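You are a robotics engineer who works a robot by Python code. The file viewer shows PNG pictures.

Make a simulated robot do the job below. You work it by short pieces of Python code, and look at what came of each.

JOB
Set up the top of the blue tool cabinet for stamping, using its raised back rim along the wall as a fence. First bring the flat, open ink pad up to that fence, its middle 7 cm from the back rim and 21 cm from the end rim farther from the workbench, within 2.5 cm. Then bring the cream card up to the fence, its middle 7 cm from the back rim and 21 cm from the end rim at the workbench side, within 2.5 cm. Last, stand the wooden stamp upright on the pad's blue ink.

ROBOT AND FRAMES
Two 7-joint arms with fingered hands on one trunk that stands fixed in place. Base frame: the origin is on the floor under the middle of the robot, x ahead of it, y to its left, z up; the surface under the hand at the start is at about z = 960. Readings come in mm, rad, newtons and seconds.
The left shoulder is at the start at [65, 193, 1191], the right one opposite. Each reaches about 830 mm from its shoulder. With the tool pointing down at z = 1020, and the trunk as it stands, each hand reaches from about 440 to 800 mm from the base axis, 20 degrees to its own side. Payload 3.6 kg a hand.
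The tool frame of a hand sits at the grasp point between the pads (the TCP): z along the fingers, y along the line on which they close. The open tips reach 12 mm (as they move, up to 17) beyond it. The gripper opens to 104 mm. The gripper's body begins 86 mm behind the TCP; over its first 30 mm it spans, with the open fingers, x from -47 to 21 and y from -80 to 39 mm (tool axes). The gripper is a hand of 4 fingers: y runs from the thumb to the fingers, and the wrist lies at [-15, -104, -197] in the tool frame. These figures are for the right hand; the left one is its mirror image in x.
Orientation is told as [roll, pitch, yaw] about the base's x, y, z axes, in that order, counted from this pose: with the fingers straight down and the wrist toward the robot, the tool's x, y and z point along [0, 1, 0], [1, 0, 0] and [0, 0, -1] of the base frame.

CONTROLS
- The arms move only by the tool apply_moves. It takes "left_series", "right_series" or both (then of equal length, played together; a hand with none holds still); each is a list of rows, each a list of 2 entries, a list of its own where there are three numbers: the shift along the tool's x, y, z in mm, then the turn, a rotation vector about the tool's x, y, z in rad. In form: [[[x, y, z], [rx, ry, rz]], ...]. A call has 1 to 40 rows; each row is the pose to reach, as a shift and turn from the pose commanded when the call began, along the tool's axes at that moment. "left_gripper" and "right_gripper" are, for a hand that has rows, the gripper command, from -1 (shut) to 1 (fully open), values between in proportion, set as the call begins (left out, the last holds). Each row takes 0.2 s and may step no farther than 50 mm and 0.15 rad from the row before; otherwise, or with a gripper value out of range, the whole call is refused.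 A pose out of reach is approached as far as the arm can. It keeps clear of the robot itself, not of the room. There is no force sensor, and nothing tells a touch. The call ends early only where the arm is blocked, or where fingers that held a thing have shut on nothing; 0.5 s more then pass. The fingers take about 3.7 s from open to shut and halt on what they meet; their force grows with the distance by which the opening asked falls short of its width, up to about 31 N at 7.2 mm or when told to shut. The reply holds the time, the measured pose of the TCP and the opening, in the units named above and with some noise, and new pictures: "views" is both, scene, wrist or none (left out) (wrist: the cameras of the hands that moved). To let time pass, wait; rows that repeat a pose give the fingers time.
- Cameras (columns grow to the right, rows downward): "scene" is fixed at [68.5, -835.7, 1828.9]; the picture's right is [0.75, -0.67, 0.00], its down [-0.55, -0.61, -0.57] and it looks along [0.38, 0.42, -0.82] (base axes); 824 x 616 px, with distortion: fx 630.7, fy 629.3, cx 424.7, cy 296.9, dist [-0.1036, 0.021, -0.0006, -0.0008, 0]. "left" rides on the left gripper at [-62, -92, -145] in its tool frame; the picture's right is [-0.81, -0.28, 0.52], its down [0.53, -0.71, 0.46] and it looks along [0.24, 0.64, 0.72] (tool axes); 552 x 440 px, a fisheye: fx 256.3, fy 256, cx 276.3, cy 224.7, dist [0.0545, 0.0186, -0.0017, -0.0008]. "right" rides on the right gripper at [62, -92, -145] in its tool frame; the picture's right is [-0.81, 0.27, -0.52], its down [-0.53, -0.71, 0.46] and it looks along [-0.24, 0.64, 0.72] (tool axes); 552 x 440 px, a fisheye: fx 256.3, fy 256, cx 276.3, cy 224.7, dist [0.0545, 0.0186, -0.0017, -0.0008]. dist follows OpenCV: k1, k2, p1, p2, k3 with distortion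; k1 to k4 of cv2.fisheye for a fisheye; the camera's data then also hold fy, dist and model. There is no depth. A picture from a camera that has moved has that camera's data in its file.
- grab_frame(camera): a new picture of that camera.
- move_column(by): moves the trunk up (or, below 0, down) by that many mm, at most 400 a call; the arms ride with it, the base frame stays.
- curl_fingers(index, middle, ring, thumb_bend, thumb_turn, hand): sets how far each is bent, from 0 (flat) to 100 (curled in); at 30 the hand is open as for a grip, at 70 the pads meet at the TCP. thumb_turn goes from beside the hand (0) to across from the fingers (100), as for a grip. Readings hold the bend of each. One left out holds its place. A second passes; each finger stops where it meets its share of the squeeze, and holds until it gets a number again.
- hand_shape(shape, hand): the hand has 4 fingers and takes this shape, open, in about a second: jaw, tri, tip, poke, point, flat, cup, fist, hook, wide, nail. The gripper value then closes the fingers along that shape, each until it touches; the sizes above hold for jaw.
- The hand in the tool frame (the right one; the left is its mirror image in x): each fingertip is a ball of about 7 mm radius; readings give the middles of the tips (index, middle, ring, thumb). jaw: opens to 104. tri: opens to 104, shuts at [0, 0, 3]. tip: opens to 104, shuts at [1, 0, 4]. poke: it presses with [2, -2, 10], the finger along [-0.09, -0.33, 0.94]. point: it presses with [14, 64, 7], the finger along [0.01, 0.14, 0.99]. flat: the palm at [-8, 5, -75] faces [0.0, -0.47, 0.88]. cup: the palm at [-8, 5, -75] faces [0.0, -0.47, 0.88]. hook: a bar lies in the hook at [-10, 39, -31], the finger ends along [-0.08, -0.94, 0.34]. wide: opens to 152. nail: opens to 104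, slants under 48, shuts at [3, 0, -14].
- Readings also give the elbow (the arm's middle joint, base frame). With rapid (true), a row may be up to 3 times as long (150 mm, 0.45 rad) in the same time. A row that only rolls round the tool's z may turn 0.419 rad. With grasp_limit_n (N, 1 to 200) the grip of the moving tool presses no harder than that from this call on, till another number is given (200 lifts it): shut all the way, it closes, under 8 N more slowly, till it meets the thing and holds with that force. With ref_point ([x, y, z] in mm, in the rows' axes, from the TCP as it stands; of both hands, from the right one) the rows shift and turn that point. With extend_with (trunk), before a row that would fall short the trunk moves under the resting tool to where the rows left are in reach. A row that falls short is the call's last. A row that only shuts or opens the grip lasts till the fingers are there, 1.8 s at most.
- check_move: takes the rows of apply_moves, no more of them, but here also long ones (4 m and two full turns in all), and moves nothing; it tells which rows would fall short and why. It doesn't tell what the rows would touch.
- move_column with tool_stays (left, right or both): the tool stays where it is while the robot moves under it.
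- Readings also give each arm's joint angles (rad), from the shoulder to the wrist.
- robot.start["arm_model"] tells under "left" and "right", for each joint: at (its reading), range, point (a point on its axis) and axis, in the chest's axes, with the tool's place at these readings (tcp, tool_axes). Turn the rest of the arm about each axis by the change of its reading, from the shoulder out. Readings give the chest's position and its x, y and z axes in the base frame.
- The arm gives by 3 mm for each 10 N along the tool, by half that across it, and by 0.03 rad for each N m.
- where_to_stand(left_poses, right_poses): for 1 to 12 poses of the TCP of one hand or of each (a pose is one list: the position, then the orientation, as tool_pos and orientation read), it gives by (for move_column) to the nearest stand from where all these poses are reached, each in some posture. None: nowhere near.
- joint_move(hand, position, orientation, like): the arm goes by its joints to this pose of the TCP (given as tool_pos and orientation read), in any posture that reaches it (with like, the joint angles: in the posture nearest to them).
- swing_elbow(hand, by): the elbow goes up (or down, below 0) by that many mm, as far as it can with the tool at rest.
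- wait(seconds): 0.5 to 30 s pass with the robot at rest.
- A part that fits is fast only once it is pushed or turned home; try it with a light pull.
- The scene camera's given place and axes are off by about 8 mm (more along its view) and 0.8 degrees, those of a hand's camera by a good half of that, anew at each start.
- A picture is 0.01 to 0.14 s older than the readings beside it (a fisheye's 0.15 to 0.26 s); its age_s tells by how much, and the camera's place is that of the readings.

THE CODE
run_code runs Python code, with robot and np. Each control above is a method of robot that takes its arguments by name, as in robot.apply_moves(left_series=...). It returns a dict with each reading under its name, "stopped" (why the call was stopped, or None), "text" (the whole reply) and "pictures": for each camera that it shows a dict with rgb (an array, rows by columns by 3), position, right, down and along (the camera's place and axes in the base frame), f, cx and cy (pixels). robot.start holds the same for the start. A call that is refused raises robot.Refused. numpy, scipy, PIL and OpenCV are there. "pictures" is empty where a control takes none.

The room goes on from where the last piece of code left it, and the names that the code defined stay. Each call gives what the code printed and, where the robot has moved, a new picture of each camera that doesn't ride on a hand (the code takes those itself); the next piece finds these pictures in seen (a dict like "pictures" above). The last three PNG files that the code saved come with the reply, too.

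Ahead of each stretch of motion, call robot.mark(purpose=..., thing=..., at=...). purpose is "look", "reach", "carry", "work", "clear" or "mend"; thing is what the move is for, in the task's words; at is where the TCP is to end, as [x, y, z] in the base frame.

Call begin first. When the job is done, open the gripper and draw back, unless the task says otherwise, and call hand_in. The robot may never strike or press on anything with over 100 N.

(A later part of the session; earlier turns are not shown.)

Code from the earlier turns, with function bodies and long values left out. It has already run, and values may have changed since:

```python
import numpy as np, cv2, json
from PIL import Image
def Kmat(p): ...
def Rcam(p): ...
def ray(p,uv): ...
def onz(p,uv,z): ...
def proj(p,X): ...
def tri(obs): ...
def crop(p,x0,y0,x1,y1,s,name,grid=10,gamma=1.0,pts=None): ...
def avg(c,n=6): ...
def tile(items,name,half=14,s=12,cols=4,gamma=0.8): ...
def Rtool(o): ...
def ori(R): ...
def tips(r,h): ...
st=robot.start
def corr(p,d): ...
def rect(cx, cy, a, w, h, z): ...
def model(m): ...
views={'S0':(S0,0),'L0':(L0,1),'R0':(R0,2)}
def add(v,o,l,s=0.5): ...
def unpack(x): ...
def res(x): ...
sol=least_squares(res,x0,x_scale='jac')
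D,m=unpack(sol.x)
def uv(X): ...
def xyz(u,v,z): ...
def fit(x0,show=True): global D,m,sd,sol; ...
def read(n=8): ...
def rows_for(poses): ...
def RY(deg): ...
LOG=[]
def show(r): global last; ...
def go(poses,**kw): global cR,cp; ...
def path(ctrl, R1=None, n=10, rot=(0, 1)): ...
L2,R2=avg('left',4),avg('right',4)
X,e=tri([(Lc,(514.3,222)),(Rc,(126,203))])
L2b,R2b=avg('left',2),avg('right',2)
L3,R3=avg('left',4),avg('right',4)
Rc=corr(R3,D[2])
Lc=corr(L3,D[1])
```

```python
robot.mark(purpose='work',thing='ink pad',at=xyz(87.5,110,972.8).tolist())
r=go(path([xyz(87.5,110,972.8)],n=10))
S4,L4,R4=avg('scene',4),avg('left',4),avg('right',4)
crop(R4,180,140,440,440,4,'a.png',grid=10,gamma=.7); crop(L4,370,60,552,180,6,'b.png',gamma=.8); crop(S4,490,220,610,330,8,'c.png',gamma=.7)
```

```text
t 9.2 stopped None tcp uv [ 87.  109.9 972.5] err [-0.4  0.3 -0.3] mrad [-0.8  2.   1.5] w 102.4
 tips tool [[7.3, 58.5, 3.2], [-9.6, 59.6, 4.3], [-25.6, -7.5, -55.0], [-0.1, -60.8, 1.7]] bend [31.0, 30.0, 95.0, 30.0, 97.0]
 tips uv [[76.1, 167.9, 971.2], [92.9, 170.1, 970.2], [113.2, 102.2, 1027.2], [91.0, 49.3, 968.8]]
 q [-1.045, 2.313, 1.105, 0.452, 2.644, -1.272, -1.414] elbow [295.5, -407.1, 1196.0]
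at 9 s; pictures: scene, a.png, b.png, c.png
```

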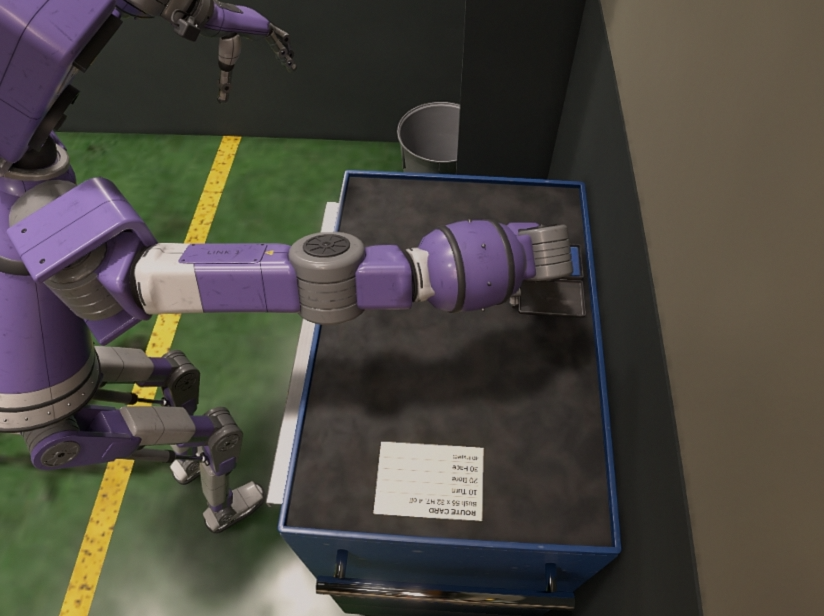

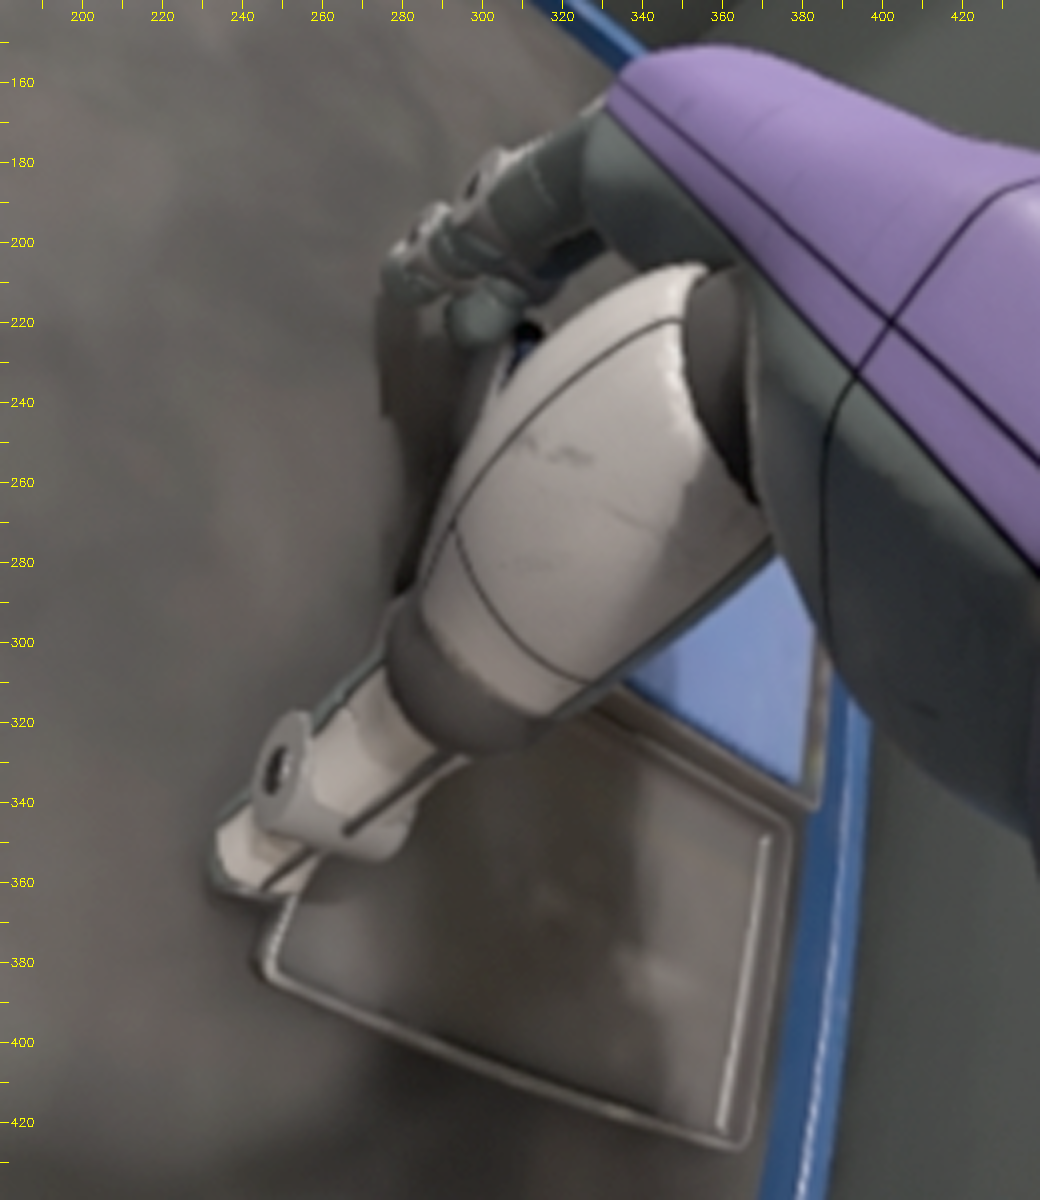

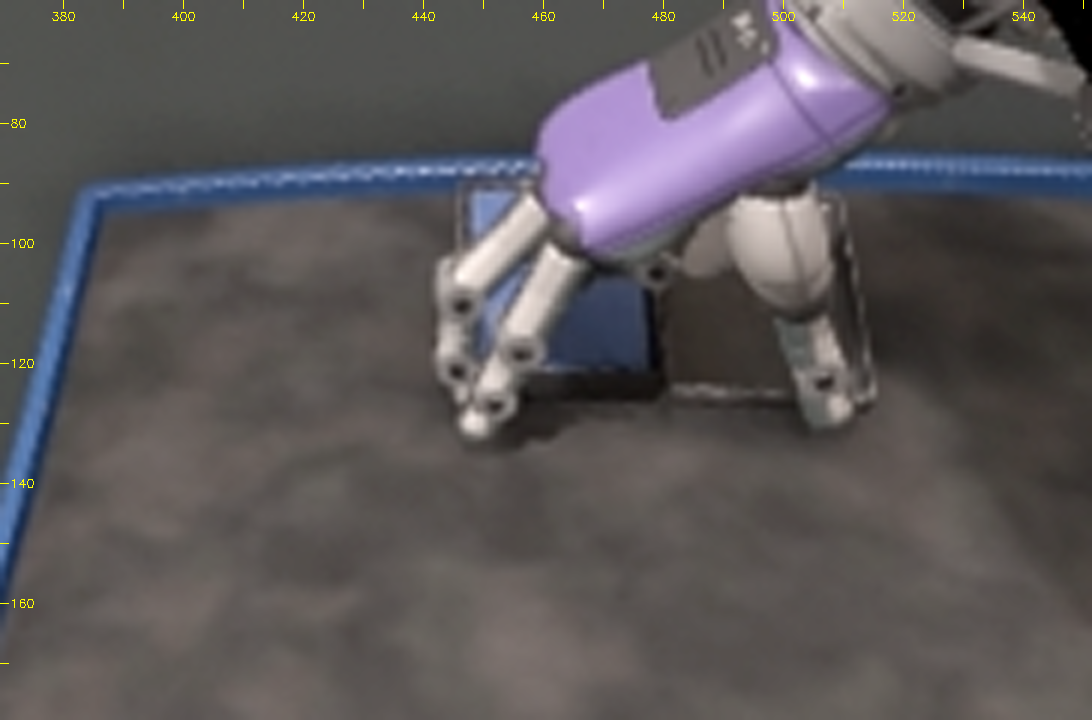

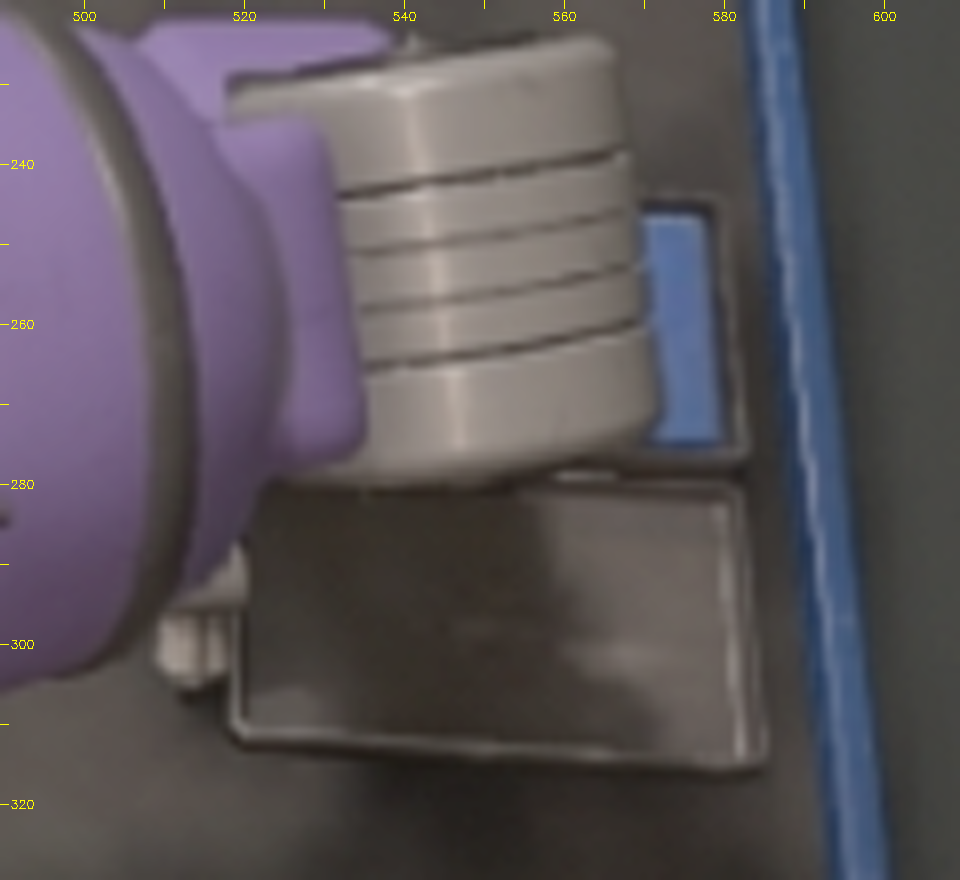

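```python
Sc=corr(S4,D[0])
lid=uv(onz(Sc,[(518.7,312),(585.3,315.6),(582,280)],m['lz'])); tin=uv(onz(Sc,[(579.6,244),(582.8,277)],m['oz']))
print(lid,tin); mid=(lid[0]+tin[0])/2; print('mid',mid,'from back',219.4-mid[0],'from end',329.8-mid[1])
print('card',uv(onz(Sc,[(380.3,441),(483.6,447.1),(482,520.7),(372.8,513.8)],959.9)))
plan=[(xyz(70,100,1010),RY(45)),(xyz(-29.4,-253.7,1000),RY(-12)),(xyz(-29.4,-253.7,972),RY(-12)),(xyz(143,-121,972),RY(-12)),(xyz(130,-115,1030),RY(-12)),
      (xyz(-147,59,1080),RY(0)),(xyz(-147,59,1025),RY(0)),(xyz(152,144,1070),RY(-10)),(xyz(152,144,1036),RY(-10))]
print(robot.check_move(right_series=rows_for(plan))['text'])
```

```text
[[ 98.3  33.  965.4]
 [207.6  33.2 965.4]
 [207.4 105.3 965.4]] [[207.  177.8 973.4]
 [207.2 105.8 973.4]]
mid [152.6 105.4 969.4] from back 66.76168938968826 from end 224.39907784510248
card [[-104.4 -201.   959.9]
 [  45.3 -200.4  959.9]
 [  45.4 -306.4  959.9]
 [-103.6 -306.9  959.9]]
every row is in reach
right fingertips at the last pose, as now bent (base frame): [[738.0, -475.0, 1034.0], [736.0, -492.0, 1033.0], [669.0, -496.0, 1092.0], [621.0, -462.0, 1035.0]]
at 9 s; pictures: scene
```

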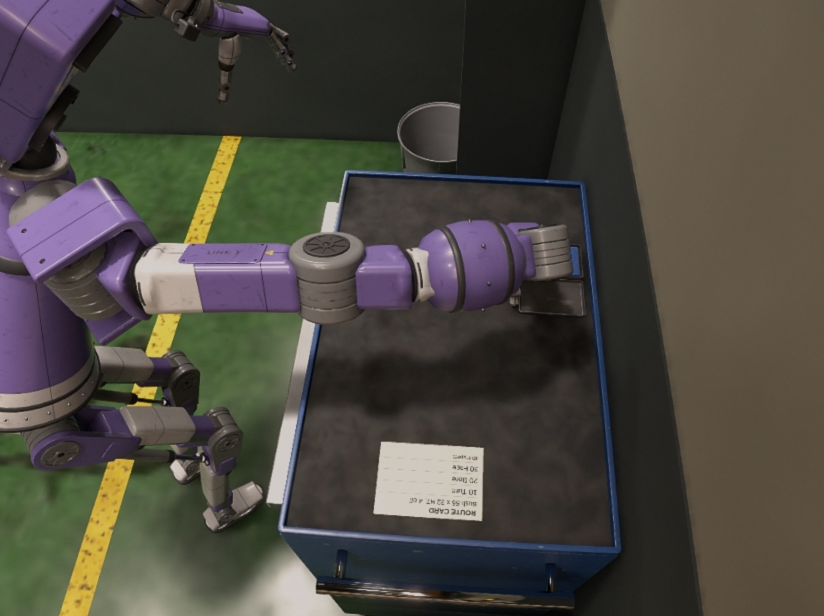

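```python
robot.mark(purpose='clear',thing='ink pad',at=xyz(68,106,1000).tolist())
r=go(path([xyz(76,110,978),xyz(68,106,1000)],n=3))
robot.mark(purpose='reach',thing='cream card',at=xyz(-29.4,-253.7,973).tolist())
r=go(path([xyz(45,60,1050),xyz(-29.4,-240,1060),xyz(-29.4,-253.7,995)],RY(-12),n=14),right_gripper=0.5)
S5,R5=avg('scene',4),avg('right',4)
crop(R5,0,0,552,440,2,'a.png',grid=20,gamma=.9,pts=proj(corr(R5,D[2]),model(m)['card']))
print(proj(corr(R5,D[2]),model(m)['card']))
tile([(R5,u) for u in proj(corr(R5,D[2]),model(m)['card']) if 0<u[0]<552 and 0<u[1]<440],'b.png')
```

```text
t 10.3 stopped None tcp uv [  66.8  106.  1000.1] err [-0.9  0.9  0.1] mrad [-4.9  0.3  1.4] w 102.4
 tips tool [[7.3, 58.5, 3.2], [-9.6, 59.6, 4.3], [-25.6, -7.5, -55.0], [-0.1, -60.8, 1.7]] bend [31.0, 30.0, 95.0, 30.0, 97.0]
 tips uv [[55.8, 164.0, 998.7], [72.6, 166.2, 997.7], [92.7, 98.4, 1054.9], [70.7, 45.4, 996.5]]
 q [-0.876, 2.166, 1.047, 0.791, 2.543, -1.166, -1.269] elbow [259.3, -435.1, 1221.3]
t 13.5 stopped None tcp uv [ -31.4 -254.5  996. ] err [-2.   0.8  1. ] mrad [5.3 0.9 1.4] w 77.7
 tips tool [[8.4, 45.5, 4.3], [-9.0, 45.5, 3.1], [-25.6, -7.5, -55.0], [-0.2, -46.6, 2.9]] bend [40.0, 40.0, 95.0, 41.0, 99.0]
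 tips uv [[2.1, -222.6, 991.7], [11.7, -237.2, 992.8], [-23.4, -280.2, 1050.9], [-70.3, -280.1, 993.2]]
 q [-0.321, 0.932, 1.353, 1.709, 1.358, -1.436, -0.304] elbow [-47.1, -464.2, 1073.3]
[[136.1 263.3]
 [279.  204.3]
 [336.3 291.9]
 [216.4 397.2]]
at 14 s; pictures: scene, a.png, b.png
```

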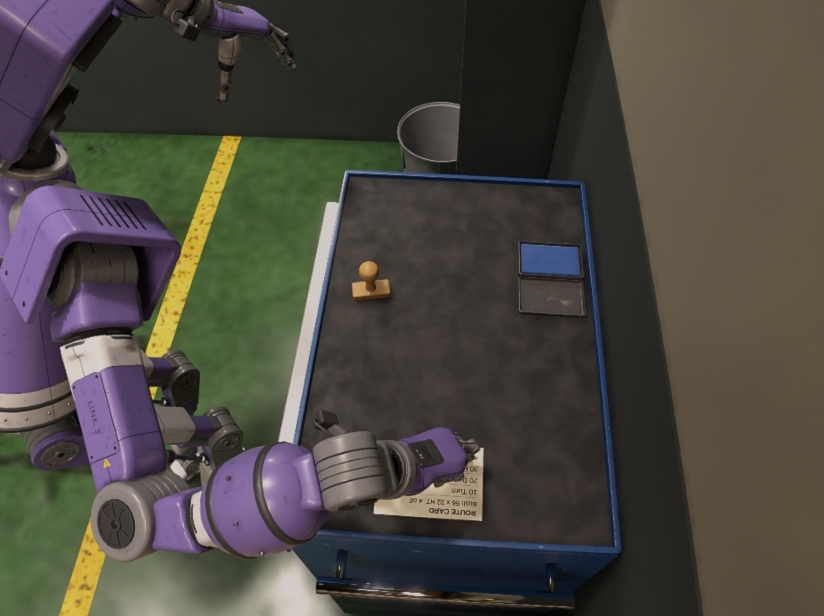

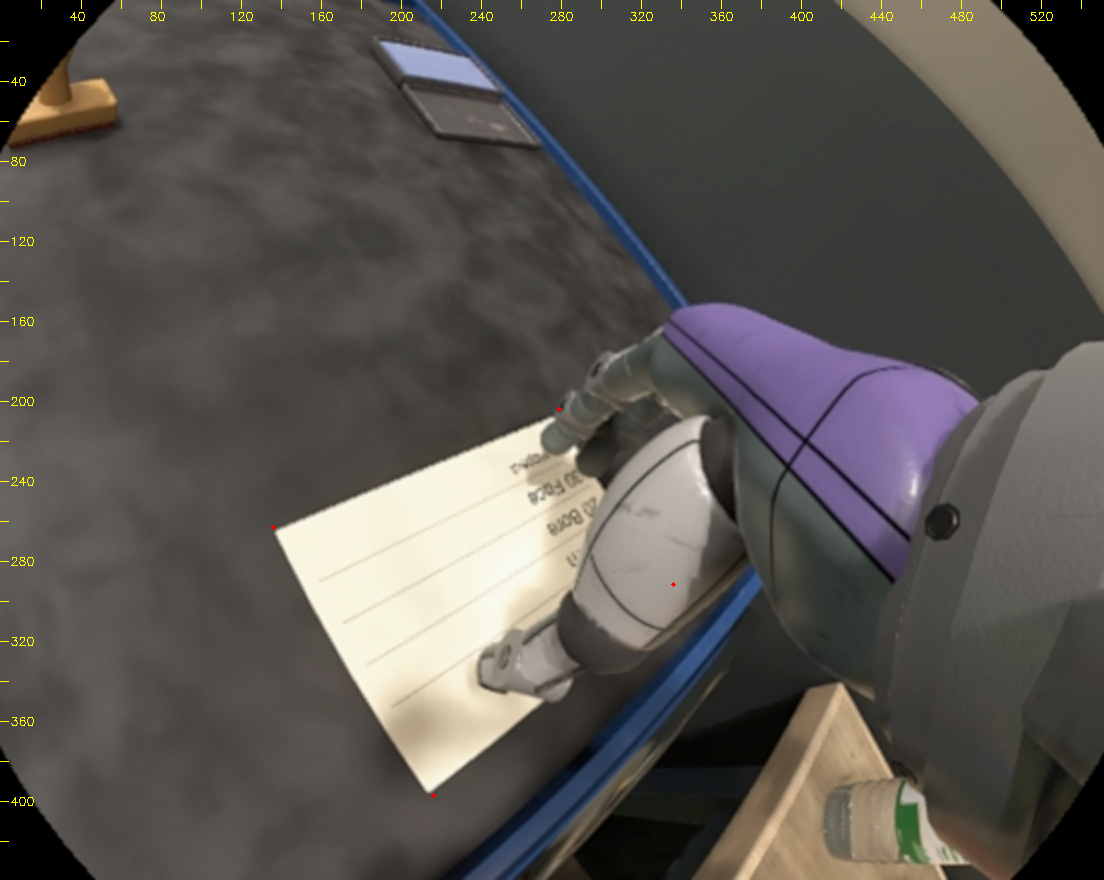

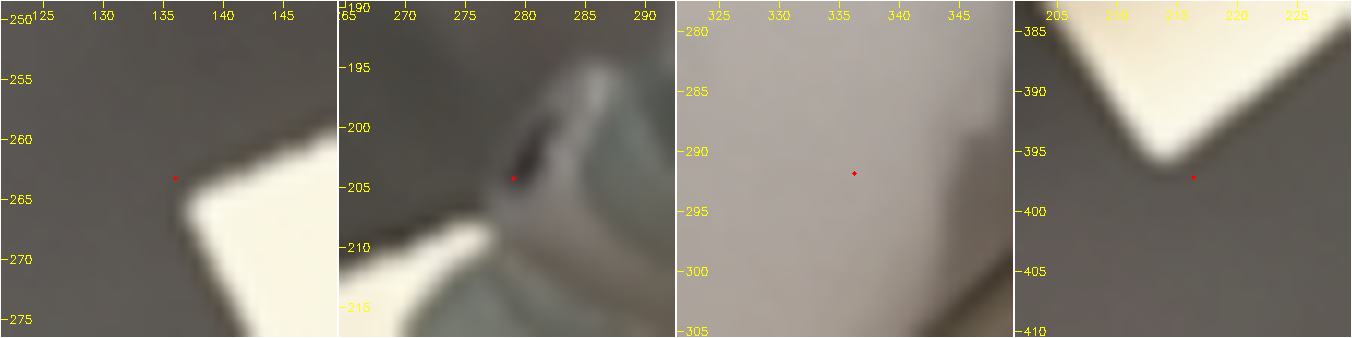

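```python
views['R5']=(R5,2); views['R2']=(R2,2)
add('R5','card',[(136.5,264.9),None,None,(213.8,396.9)],.7)
add('R2','lid',[None,(382.5,347.5),(372.5,426.5),(258.3,386)],1.2)
fit(sol.x)
for k in ['in','card']: print(k,uv(model(m)[k]).round(1).tolist())
```

```text
81.10578090096436 213
[[ 8.  -7.6  6.3]
 [-0.8  2.6  3.8]
 [ 2.1  0.5  1.7]] [[-0.4 -0.4 -0.5]
 [-0.7 -0.   0.2]
 [-0.4  0.2  0.2]]
cx 470.2±1.1; cy -467.7±1.0; ca -0.783±0.003; cw 451.5±1.9; ch 672.5±2.2; zr 965.9±2.0; z0 958.7±1.7; rw 11.4±1.6; kx 270.9±1.0; ky -625.4±1.0; ka -0.784±0.004; kw 149.6±0.7; kh 105.6±0.6; px 580.9±1.1; py -377.7±0.9; pa -0.783±0.004; pw 99.9±0.6; ph 62.8±0.6; pz 972.2±1.6; ow 107.5±0.6; oh 69.7±0.5; oz 973.5±1.7; ld 73.0±0.5; lz 966.4±1.6; sx 484.1±0.8; sy -299.2±0.8; sa -0.618±0.009; sw 61.5±0.6; sh 29.6±0.6; sz 974.7±1.7; bz 1022.7±1.6
('R1', 'rim', 0) [ 1.8 -0.2]
('R1', 'in', 0) [ 1.9 -0.1]
in [[-221.6, 329.1, 958.7], [218.5, 330.2, 958.7], [220.2, -330.9, 958.7], [-219.9, -332.0, 958.7]]
card [[-104.8, -200.7, 959.2], [44.8, -200.4, 959.2], [45.0, -306.0, 959.2], [-104.6, -306.3, 959.2]]
at 14 s; pictures: none, as the robot has not moved
```

```python
robot.mark(purpose='reach',thing='cream card',at=xyz(-29.4,-253.7,968.5).tolist())
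r=go(path([xyz(-29.4,-253.7,968.5)],n=5))
R6=avg('right',4)
crop(R6,100,140,400,440,3,'a.png',grid=10,gamma=1.2,pts=proj(corr(R6,D[2]),model(m)['card']))
```

```text
t 14.8 stopped None tcp uv [ -28.7 -253.5  972.1] err [ 0.6 -0.3  3.6] mrad [ 1.5 -7.5  3.4] w 77.3
 tips tool [[8.4, 45.5, 4.3], [-9.0, 45.5, 3.1], [-25.6, -7.5, -55.0], [-0.2, -46.6, 2.9]] bend [40.0, 40.0, 95.0, 41.0, 99.0]
 tips uv [[4.7, -221.5, 968.1], [14.3, -236.0, 969.3], [-21.2, -279.3, 1027.0], [-67.6, -279.1, 968.9]]
 q [-0.333, 0.906, 1.295, 1.707, 1.353, -1.36, -0.323] elbow [-49.2, -455.3, 1067.7]
at 15 s; pictures: scene, a.png
```

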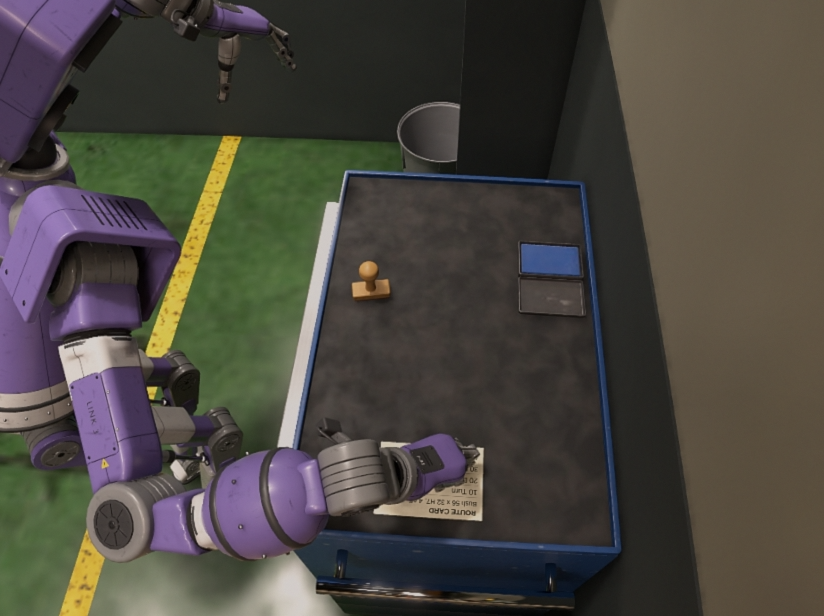

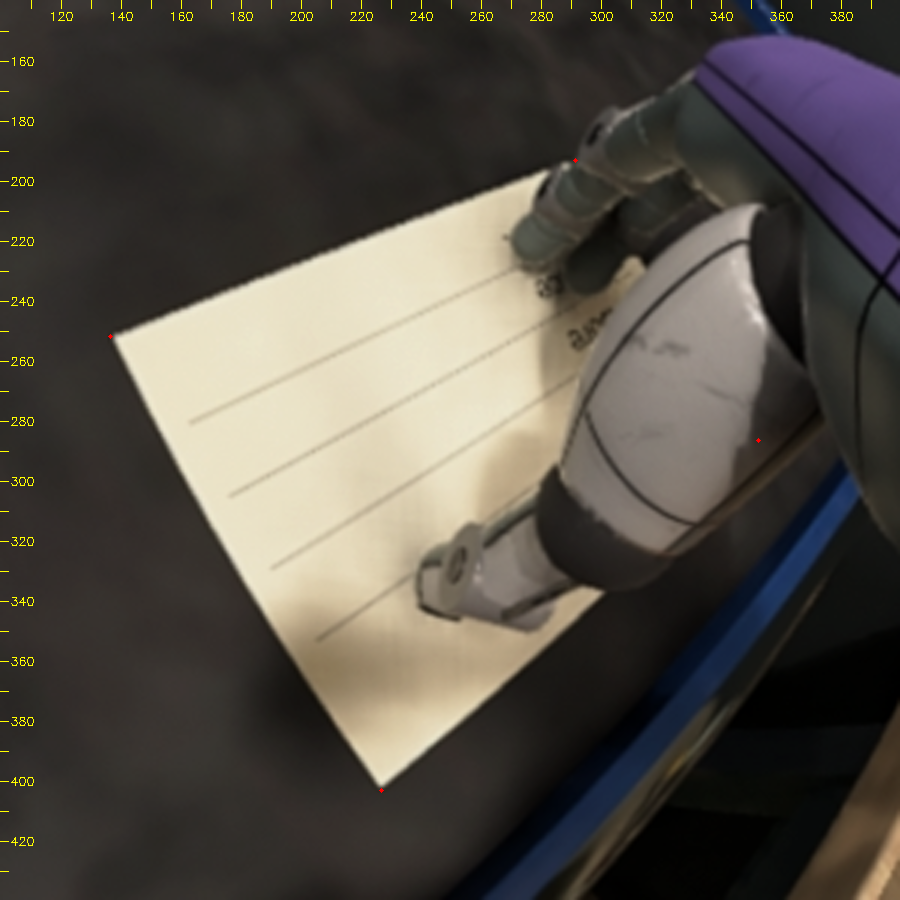

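```python
robot.mark(purpose='work',thing='cream card',at=xyz(143,-121,969.5).tolist())
r=go(path([xyz(-29.4+69,-253.7+53,969.5)],n=7))
S7,R7=avg('scene',4),avg('right',4)
sh=np.array(r['right_tool_pos'])-np.array(LOG[-2][2]['right_tool_pos']); sh[2]=0
crop(R7,100,140,400,440,3,'a.png',grid=10,gamma=1.2,pts=proj(corr(R7,D[2]),model(m)['card']+sh))
```

```text
t 16.7 stopped None tcp uv [  38.1 -202.2  971. ] err [-2.1 -0.   1.5] mrad [ 3.6 -6.9  1.5] w 78.6
 tips tool [[8.4, 45.5, 4.3], [-8.7, 47.7, 4.2], [-25.6, -7.5, -55.0], [-0.2, -46.6, 2.9]] bend [40.0, 38.0, 95.0, 41.0, 99.0]
 tips uv [[71.7, -170.3, 967.0], [82.8, -183.4, 967.0], [45.7, -228.2, 1025.8], [-0.8, -227.8, 967.8]]
 q [-0.225, 1.138, 1.049, 1.515, 1.363, -1.218, -0.243] elbow [9.1, -485.9, 1097.3]
at 17 s; pictures: scene, a.png
```

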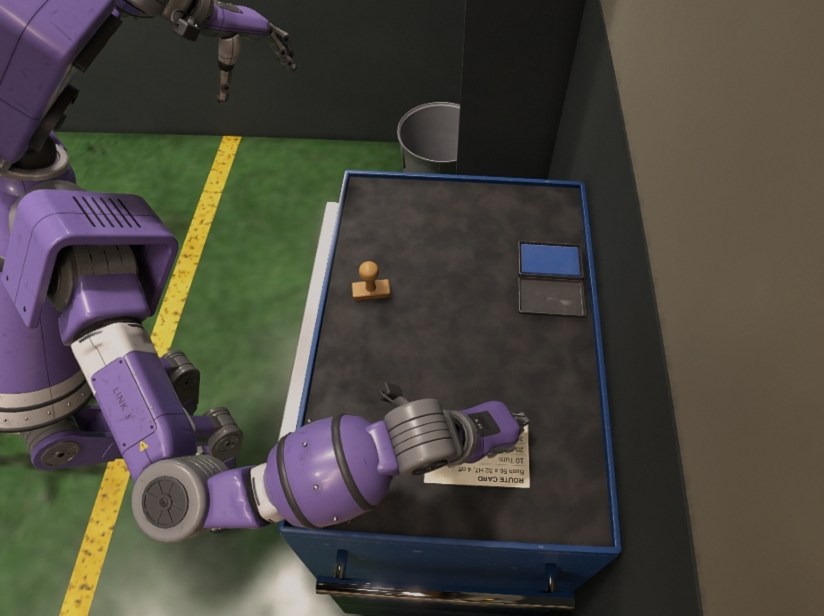

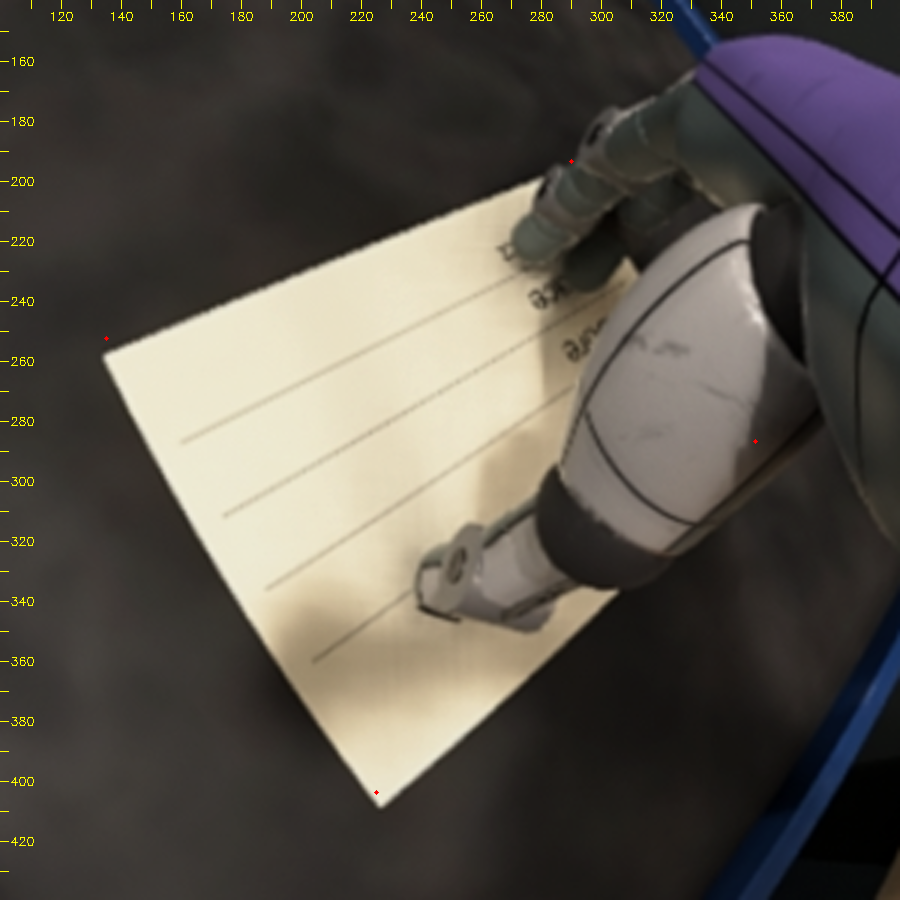

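```python
robot.mark(purpose='work',thing='cream card',at=xyz(148,-115.5,969.3).tolist())
r=go(path([xyz(148,-115.5,969.3)],n=11))
S8,R8=avg('scene',4),avg('right',4)
goal=rect(*xyz(144,-121,0)[:2],m['ca'],m['kw'],m['kh'],959.5)
crop(R8,100,100,400,440,3,'a.png',grid=10,gamma=1.0,pts=proj(corr(R8,D[2]),goal))
crop(S8,480,340,630,460,6,'b.png',grid=10,gamma=.9,pts=proj(corr(S8,D[0]),goal))
```

```text
t 19.4 stopped None tcp uv [ 147.7 -117.3  971.6] err [-1.5 -1.1  2.3] mrad [ 3.6 -6.9  1.5] w 78.3
 tips tool [[8.4, 45.5, 4.3], [-9.5, 47.1, 4.6], [-25.6, -7.5, -55.0], [-0.2, -46.6, 2.9]] bend [40.0, 39.0, 95.0, 41.0, 99.0]
 tips uv [[181.2, -85.4, 967.6], [192.3, -99.5, 967.2], [155.3, -143.3, 1026.4], [108.8, -142.9, 968.4]]
 q [-0.44, 1.81, 0.51, 0.972, 2.187, -0.716, -0.417] elbow [150.5, -493.7, 1224.5]
at 19 s; pictures: scene, a.png, b.png
```

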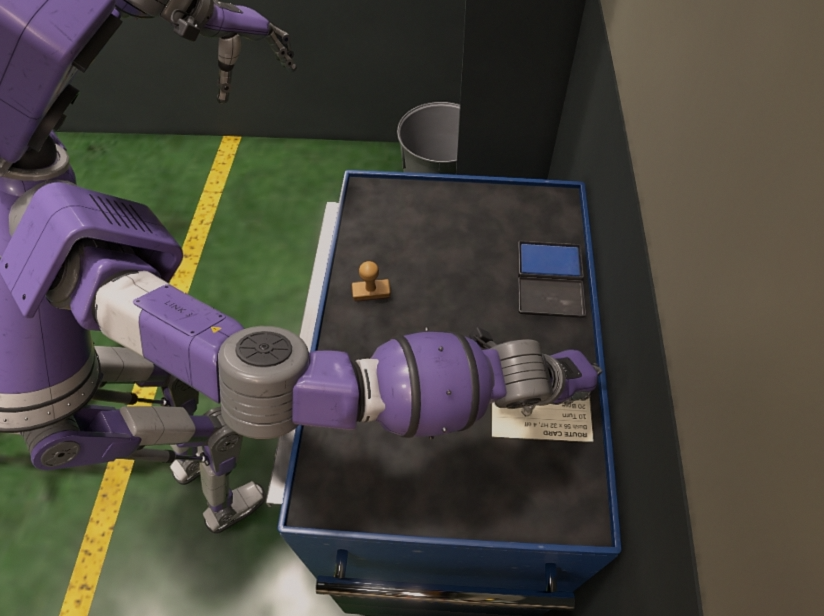

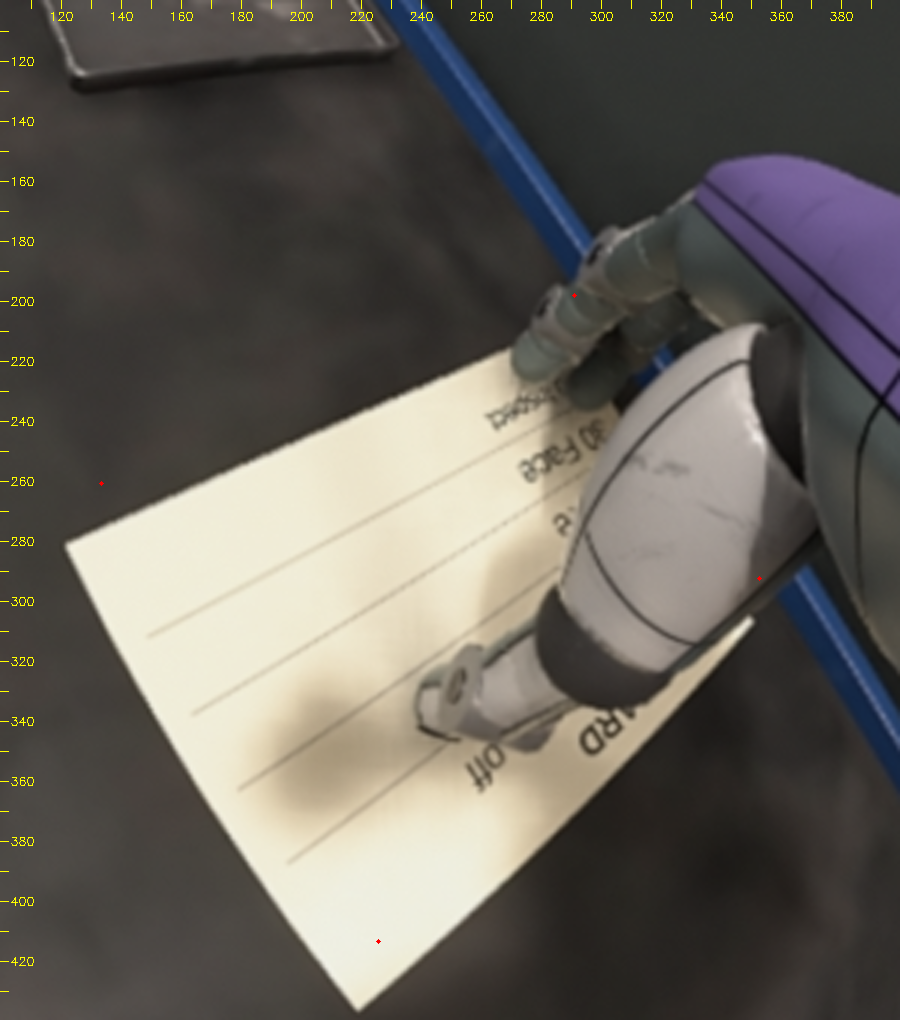

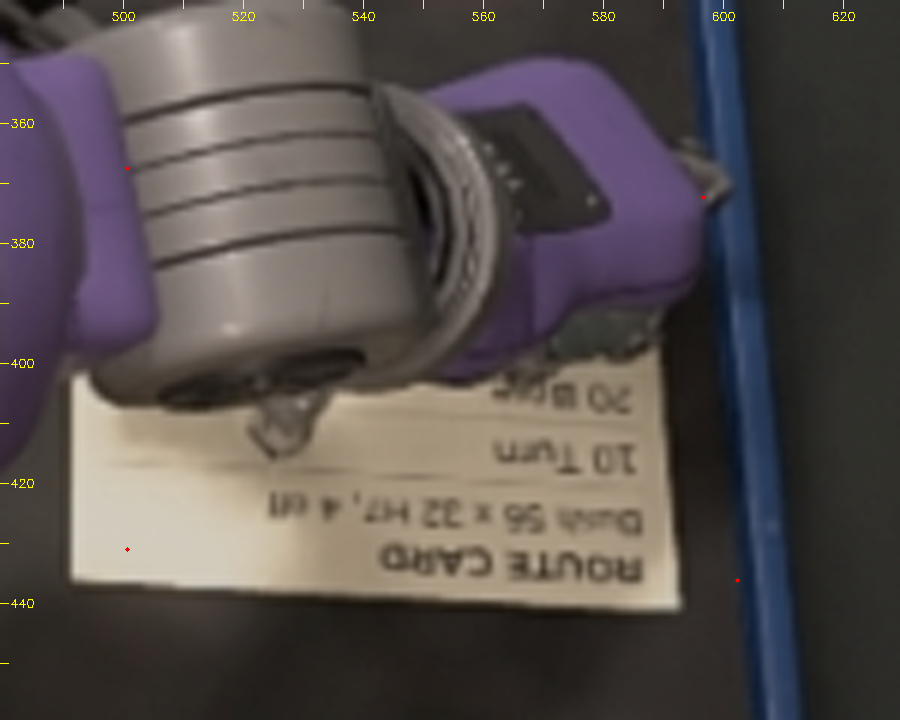

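```python
print(uv(onz(corr(S8,D[0]),[(491.3,436),(593,441)],959.5)))
robot.mark(purpose='work',thing='cream card',at=xyz(163,-106,969.3).tolist())
r=go(path([xyz(163,-106,969.3)],n=5))
S9,R9=avg('scene',4),avg('right',4)
crop(R9,100,100,400,440,3,'a.png',grid=10,gamma=1.0,pts=proj(corr(R9,D[2]),goal))
crop(S9,480,340,630,460,6,'b.png',grid=10,gamma=.9,pts=proj(corr(S9,D[0]),goal))
crop(S9,340,250,410,310,12,'c.png',grid=5,gamma=.8)
```

```text
[[  55.7 -182.4  959.5]
 [ 204.4 -181.6  959.5]]
t 20.9 stopped None tcp uv [ 161.3 -106.8  973.2] err [-1.7  0.6  3.9] mrad [ 2.9 -5.7  1.4] w 77.5
 tips tool [[8.4, 45.5, 4.3], [-8.5, 45.8, 3.5], [-25.6, -7.5, -55.0], [-0.2, -46.6, 2.9]] bend [40.0, 40.0, 95.0, 41.0, 99.0]
 tips uv [[194.9, -74.9, 969.2], [204.3, -88.9, 969.9], [168.9, -132.7, 1028.1], [122.4, -132.4, 970.1]]
 q [-0.585, 1.887, 0.578, 0.853, 2.325, -0.724, -0.496] elbow [173.2, -482.4, 1226.4]
at 21 s; pictures: scene, a.png, b.png, c.png
```

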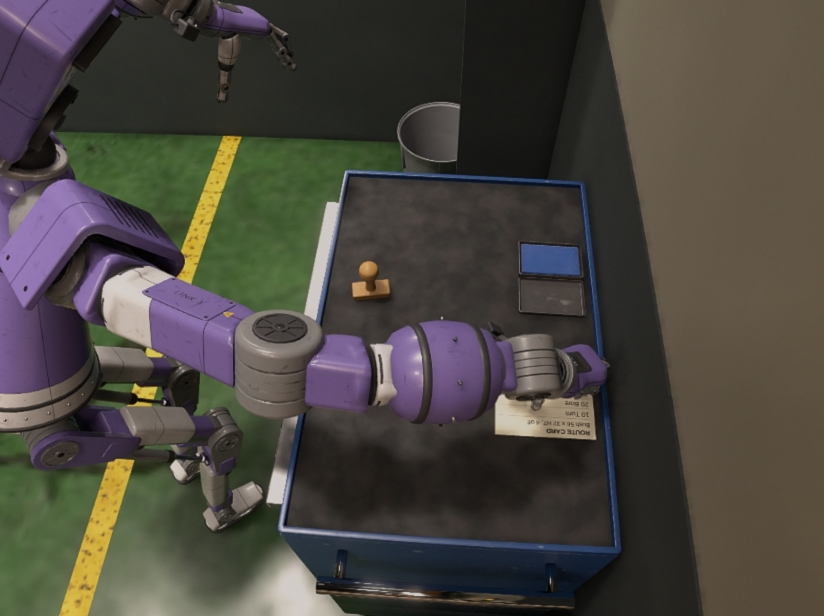

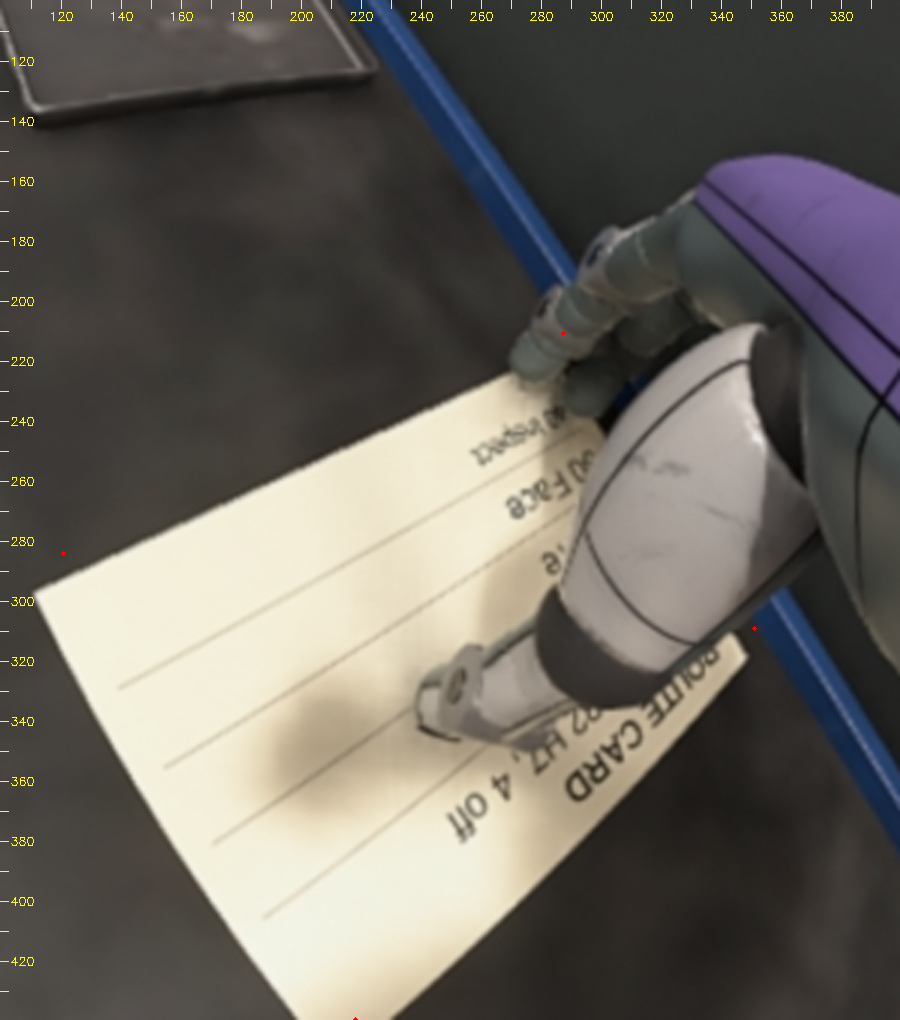

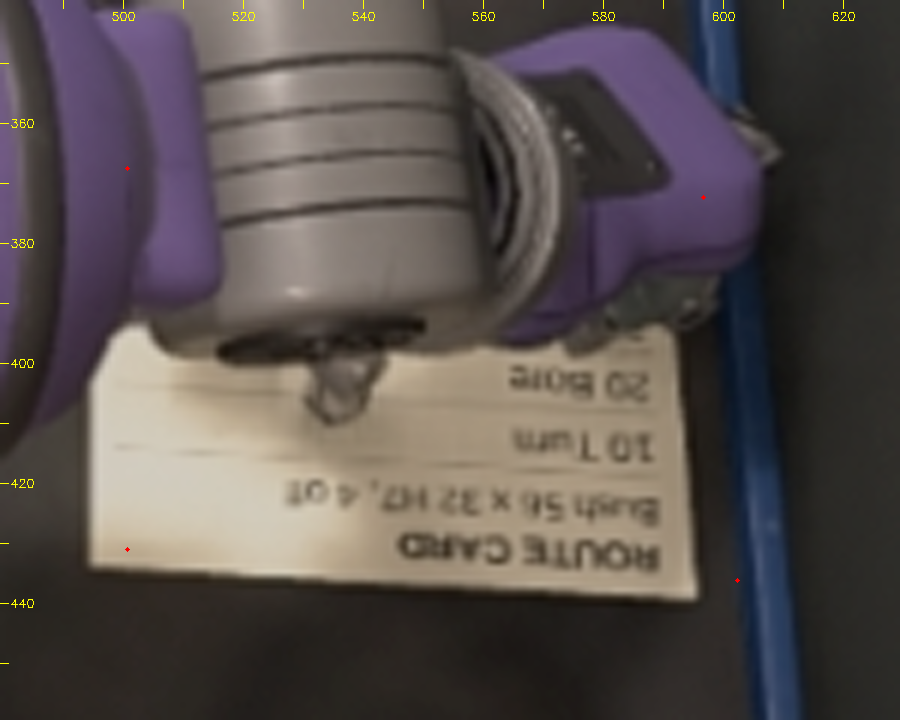

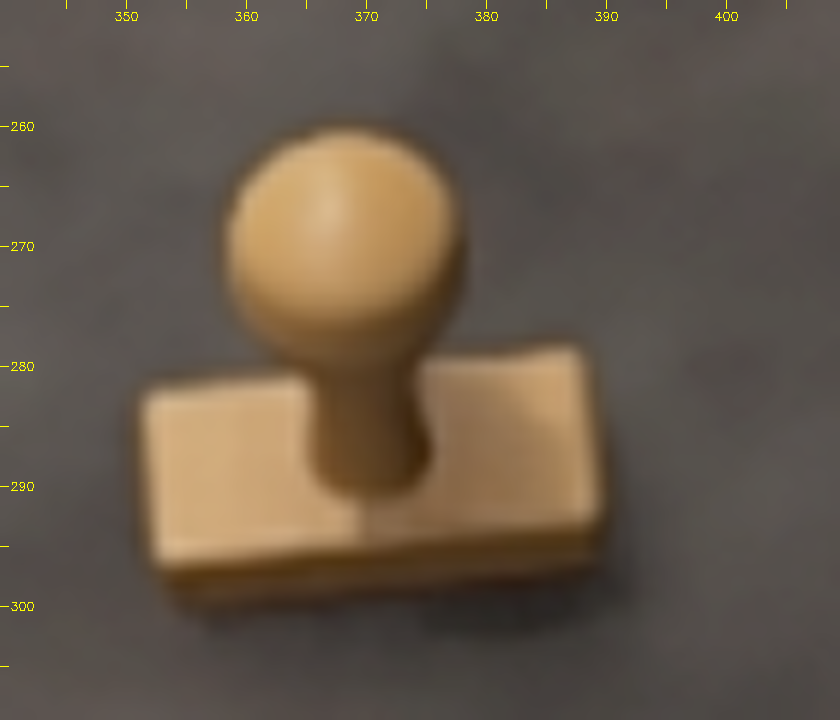

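```python
c=uv(onz(corr(S9,D[0]),[(494.3,434),(596,439.3)],959.5)); print(c)
print(uv(onz(corr(R9,D[2]),[(111,297.5),(349,318.5)],959.5)))
for c_,R_,r_ in LOG[-5:]: print(uv(c_),uv(r_['right_tool_pos']),r_['chest position'],[k for k in r_ if k not in st])
print(last['text'])
print(uv(onz(corr(S9,D[0]),[(351.3,282.1),(387.9,278.3),(389.5,292.8),(352.3,296.7)],m['sz'])), uv(onz(corr(S9,D[0]),[(368.3,270.3)],m['bz'])))
```

```text
[[  60.  -179.   959.5]
 [ 209.1 -178.7  959.5]]
[[  60.6  -73.2  959.5]
 [ 210.3 -178.4  959.5]]
[ -29.4 -253.7  995. ] [ -31.4 -254.5  996. ] [47.1, 0.1, 1199.6] ["right joints allow a turn about the tool's z of"]
[ -29.4 -253.7  968.5] [ -28.7 -253.5  972.1] [46.9, 0.6, 1199.4] ["right joints allow a turn about the tool's z of"]
[  39.6 -200.7  969.5] [  38.1 -202.2  971. ] [47.0, 0.4, 1199.3] ["right joints allow a turn about the tool's z of"]
[ 148.  -115.5  969.3] [ 147.7 -117.3  971.6] [46.8, 0.3, 1199.3] ["right joints allow a turn about the tool's z of"]
[ 163.  -106.   969.3] [ 161.3 -106.8  973.2] [46.8, 0.4, 1199.3] ["right joints allow a turn about the tool's z of"]
time_s: 20.9
left_tool_pos: [414.5, -65.2, 1240.3]
left_orientation: [0.0, 0.0, -0.001]
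left_gripper_width: 103.4
left_shape: jaw
left_bend: [30.0, 30.0, 30.0, 30.0, 97.0]
left_fingertips: [[-5.5, 58.0, 2.4], [11.1, 58.9, 4.2], [28.6, 59.8, 0.2], [0.6, -59.4, 2.2]]
left_joint angles: [2.419, 0.147, -1.133, 1.775, -1.756, 2.004, -1.611]
left_elbow: [348.8, 212.2, 1323.6]
right_tool_pos: [509.8, -657.1, 973.2]
right_orientation: [0.004, -0.005, -0.208]
right_gripper_width: 77.5
right_shape: tri
right_bend: [40.0, 40.0, 95.0, 41.0, 99.0]
right_fingertips: [[8.4, 45.5, 4.3], [-8.5, 45.8, 3.5], [-25.6, -7.5, -55.0], [-0.2, -46.6, 2.9]]
right_joint angles: [-0.585, 1.887, 0.578, 0.853, 2.325, -0.724, -0.496]
right_elbow: [173.2, -482.4, 1226.4]
right joints allow a turn about the tool's z of: [1.745, -0.349]
trunk travel left (down, up): [-423.0, 113.0]
chest position: [46.8, 0.4, 1199.3]
chest axes: [[0.8977, -0.0001, -0.4406], [0.0, 1.0, -0.0002], [0.4406, 0.0002, 0.8977]]
[[-181.1   67.9  974.7]
 [-120.9   79.8  974.7]
 [-115.4   50.5  974.7]
 [-175.5   38.7  974.7]] [[-147.9   58.9 1022.7]]
at 21 s; pictures: none, as the robot has not moved
```

```python
def sub(p,pts):
    g=cv2.cvtColor(p['rgb'],cv2.COLOR_RGB2GRAY)
    return cv2.cornerSubPix(g,np.array(pts,np.float32).reshape(-1,1,2),(3,3),(-1,-1),(3,50,1e-3)).reshape(-1,2)
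for p,pts in [(R5,[(136.5,264.9),(213.8,396.9)]),(R6,[(137,252),(226.5,402)]),(R7,[(134,258),(226.5,408.5)]),(R8,[(121.5,281),(219,435.5),(351,306.5)]),(R9,[(111,297.5),(349,318.5)])]:
    s=sub(p,pts); X=uv(onz(corr(p,D[2]),s,959.5)); print(p['position'][2],s.round(1).tolist(),np.linalg.norm(X[1:]-X[0],axis=1))
ims=[cv2.resize(p['rgb'][190:370,200:330],None,fx=3,fy=3,interpolation=cv2.INTER_CUBIC) for p in (R6,R7,R8,R9)]
Image.fromarray(np.hstack(ims)).save('a.png')
```

```text
1139.7 [[137.10000610351562, 265.3999938964844], [213.60000610351562, 395.8999938964844]] [102.8]
1114.8 [[137.3000030517578, 251.6999969482422], [226.39999389648438, 402.0]] [104.3]
1115.6 [[133.8000030517578, 258.20001220703125], [226.39999389648438, 408.8999938964844]] [105.2]
1115.4 [[121.19999694824219, 281.1000061035156], [218.8000030517578, 436.6000061035156], [350.6000061035156, 305.29998779296875]] [105.3 182.2]
1116.6 [[110.69999694824219, 297.3999938964844], [348.70001220703125, 318.70001220703125]] [182.7]
at 21 s; pictures: a.png
```

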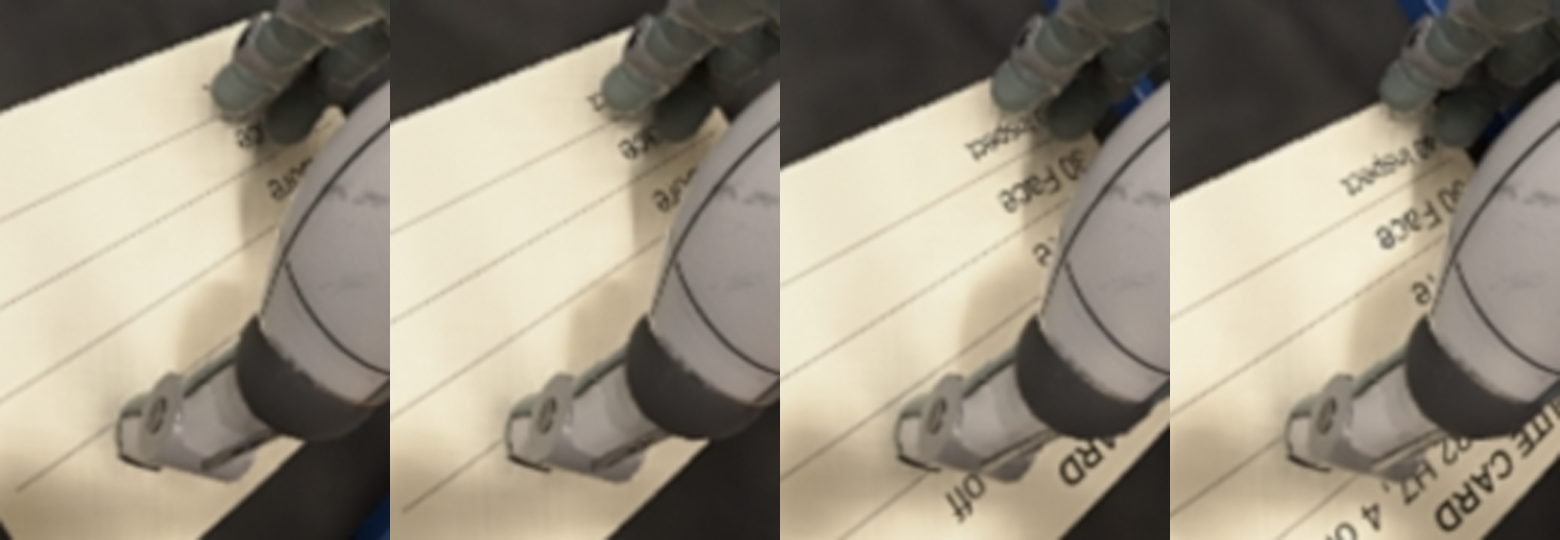

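```python
robot.mark(purpose='mend',thing='cream card',at=xyz(140,-123,967).tolist())
r=go(path([xyz(163,-106,982),xyz(140,-123,982),xyz(140,-123,967)],n=6))
print(r['chest position'])
R10=avg('right',3); S10=avg('scene',3)
print(uv(onz(corr(S10,D[0]),sub(S10,[(494.3,434),(596,439.3)]),959.5)),uv(onz(corr(S9,D[0]),sub(S9,[(494.3,434),(596,439.3)]),959.5)))
crop(R10,100,100,400,440,3,'a.png',grid=10,gamma=1.0,pts=proj(corr(R10,D[2]),goal))
```

```text
t 22.8 stopped None tcp uv [ 141.4 -122.2  972.1] err [ 1.6 -0.4  5.1] mrad [-2.6 -7.6  3.4] w 78.0
 tips tool [[8.4, 45.5, 4.3], [-8.9, 46.2, 3.7], [-25.6, -7.5, -55.0], [-0.2, -46.6, 2.9]] bend [40.0, 40.0, 95.0, 41.0, 99.0]
 tips uv [[174.9, -90.2, 968.2], [184.9, -104.3, 968.8], [148.8, -147.9, 1027.1], [102.5, -147.9, 968.8]]
 q [-0.361, 1.765, 0.48, 1.028, 2.1, -0.723, -0.377] elbow [135.9, -496.9, 1220.4]
[48.7, 0.4, 1200.8]
[[  61.3 -178.4  959.5]
 [ 209.1 -178.5  959.5]] [[  60.7 -178.6  959.5]
 [ 208.5 -178.8  959.5]]
at 23 s; pictures: scene, a.png
```

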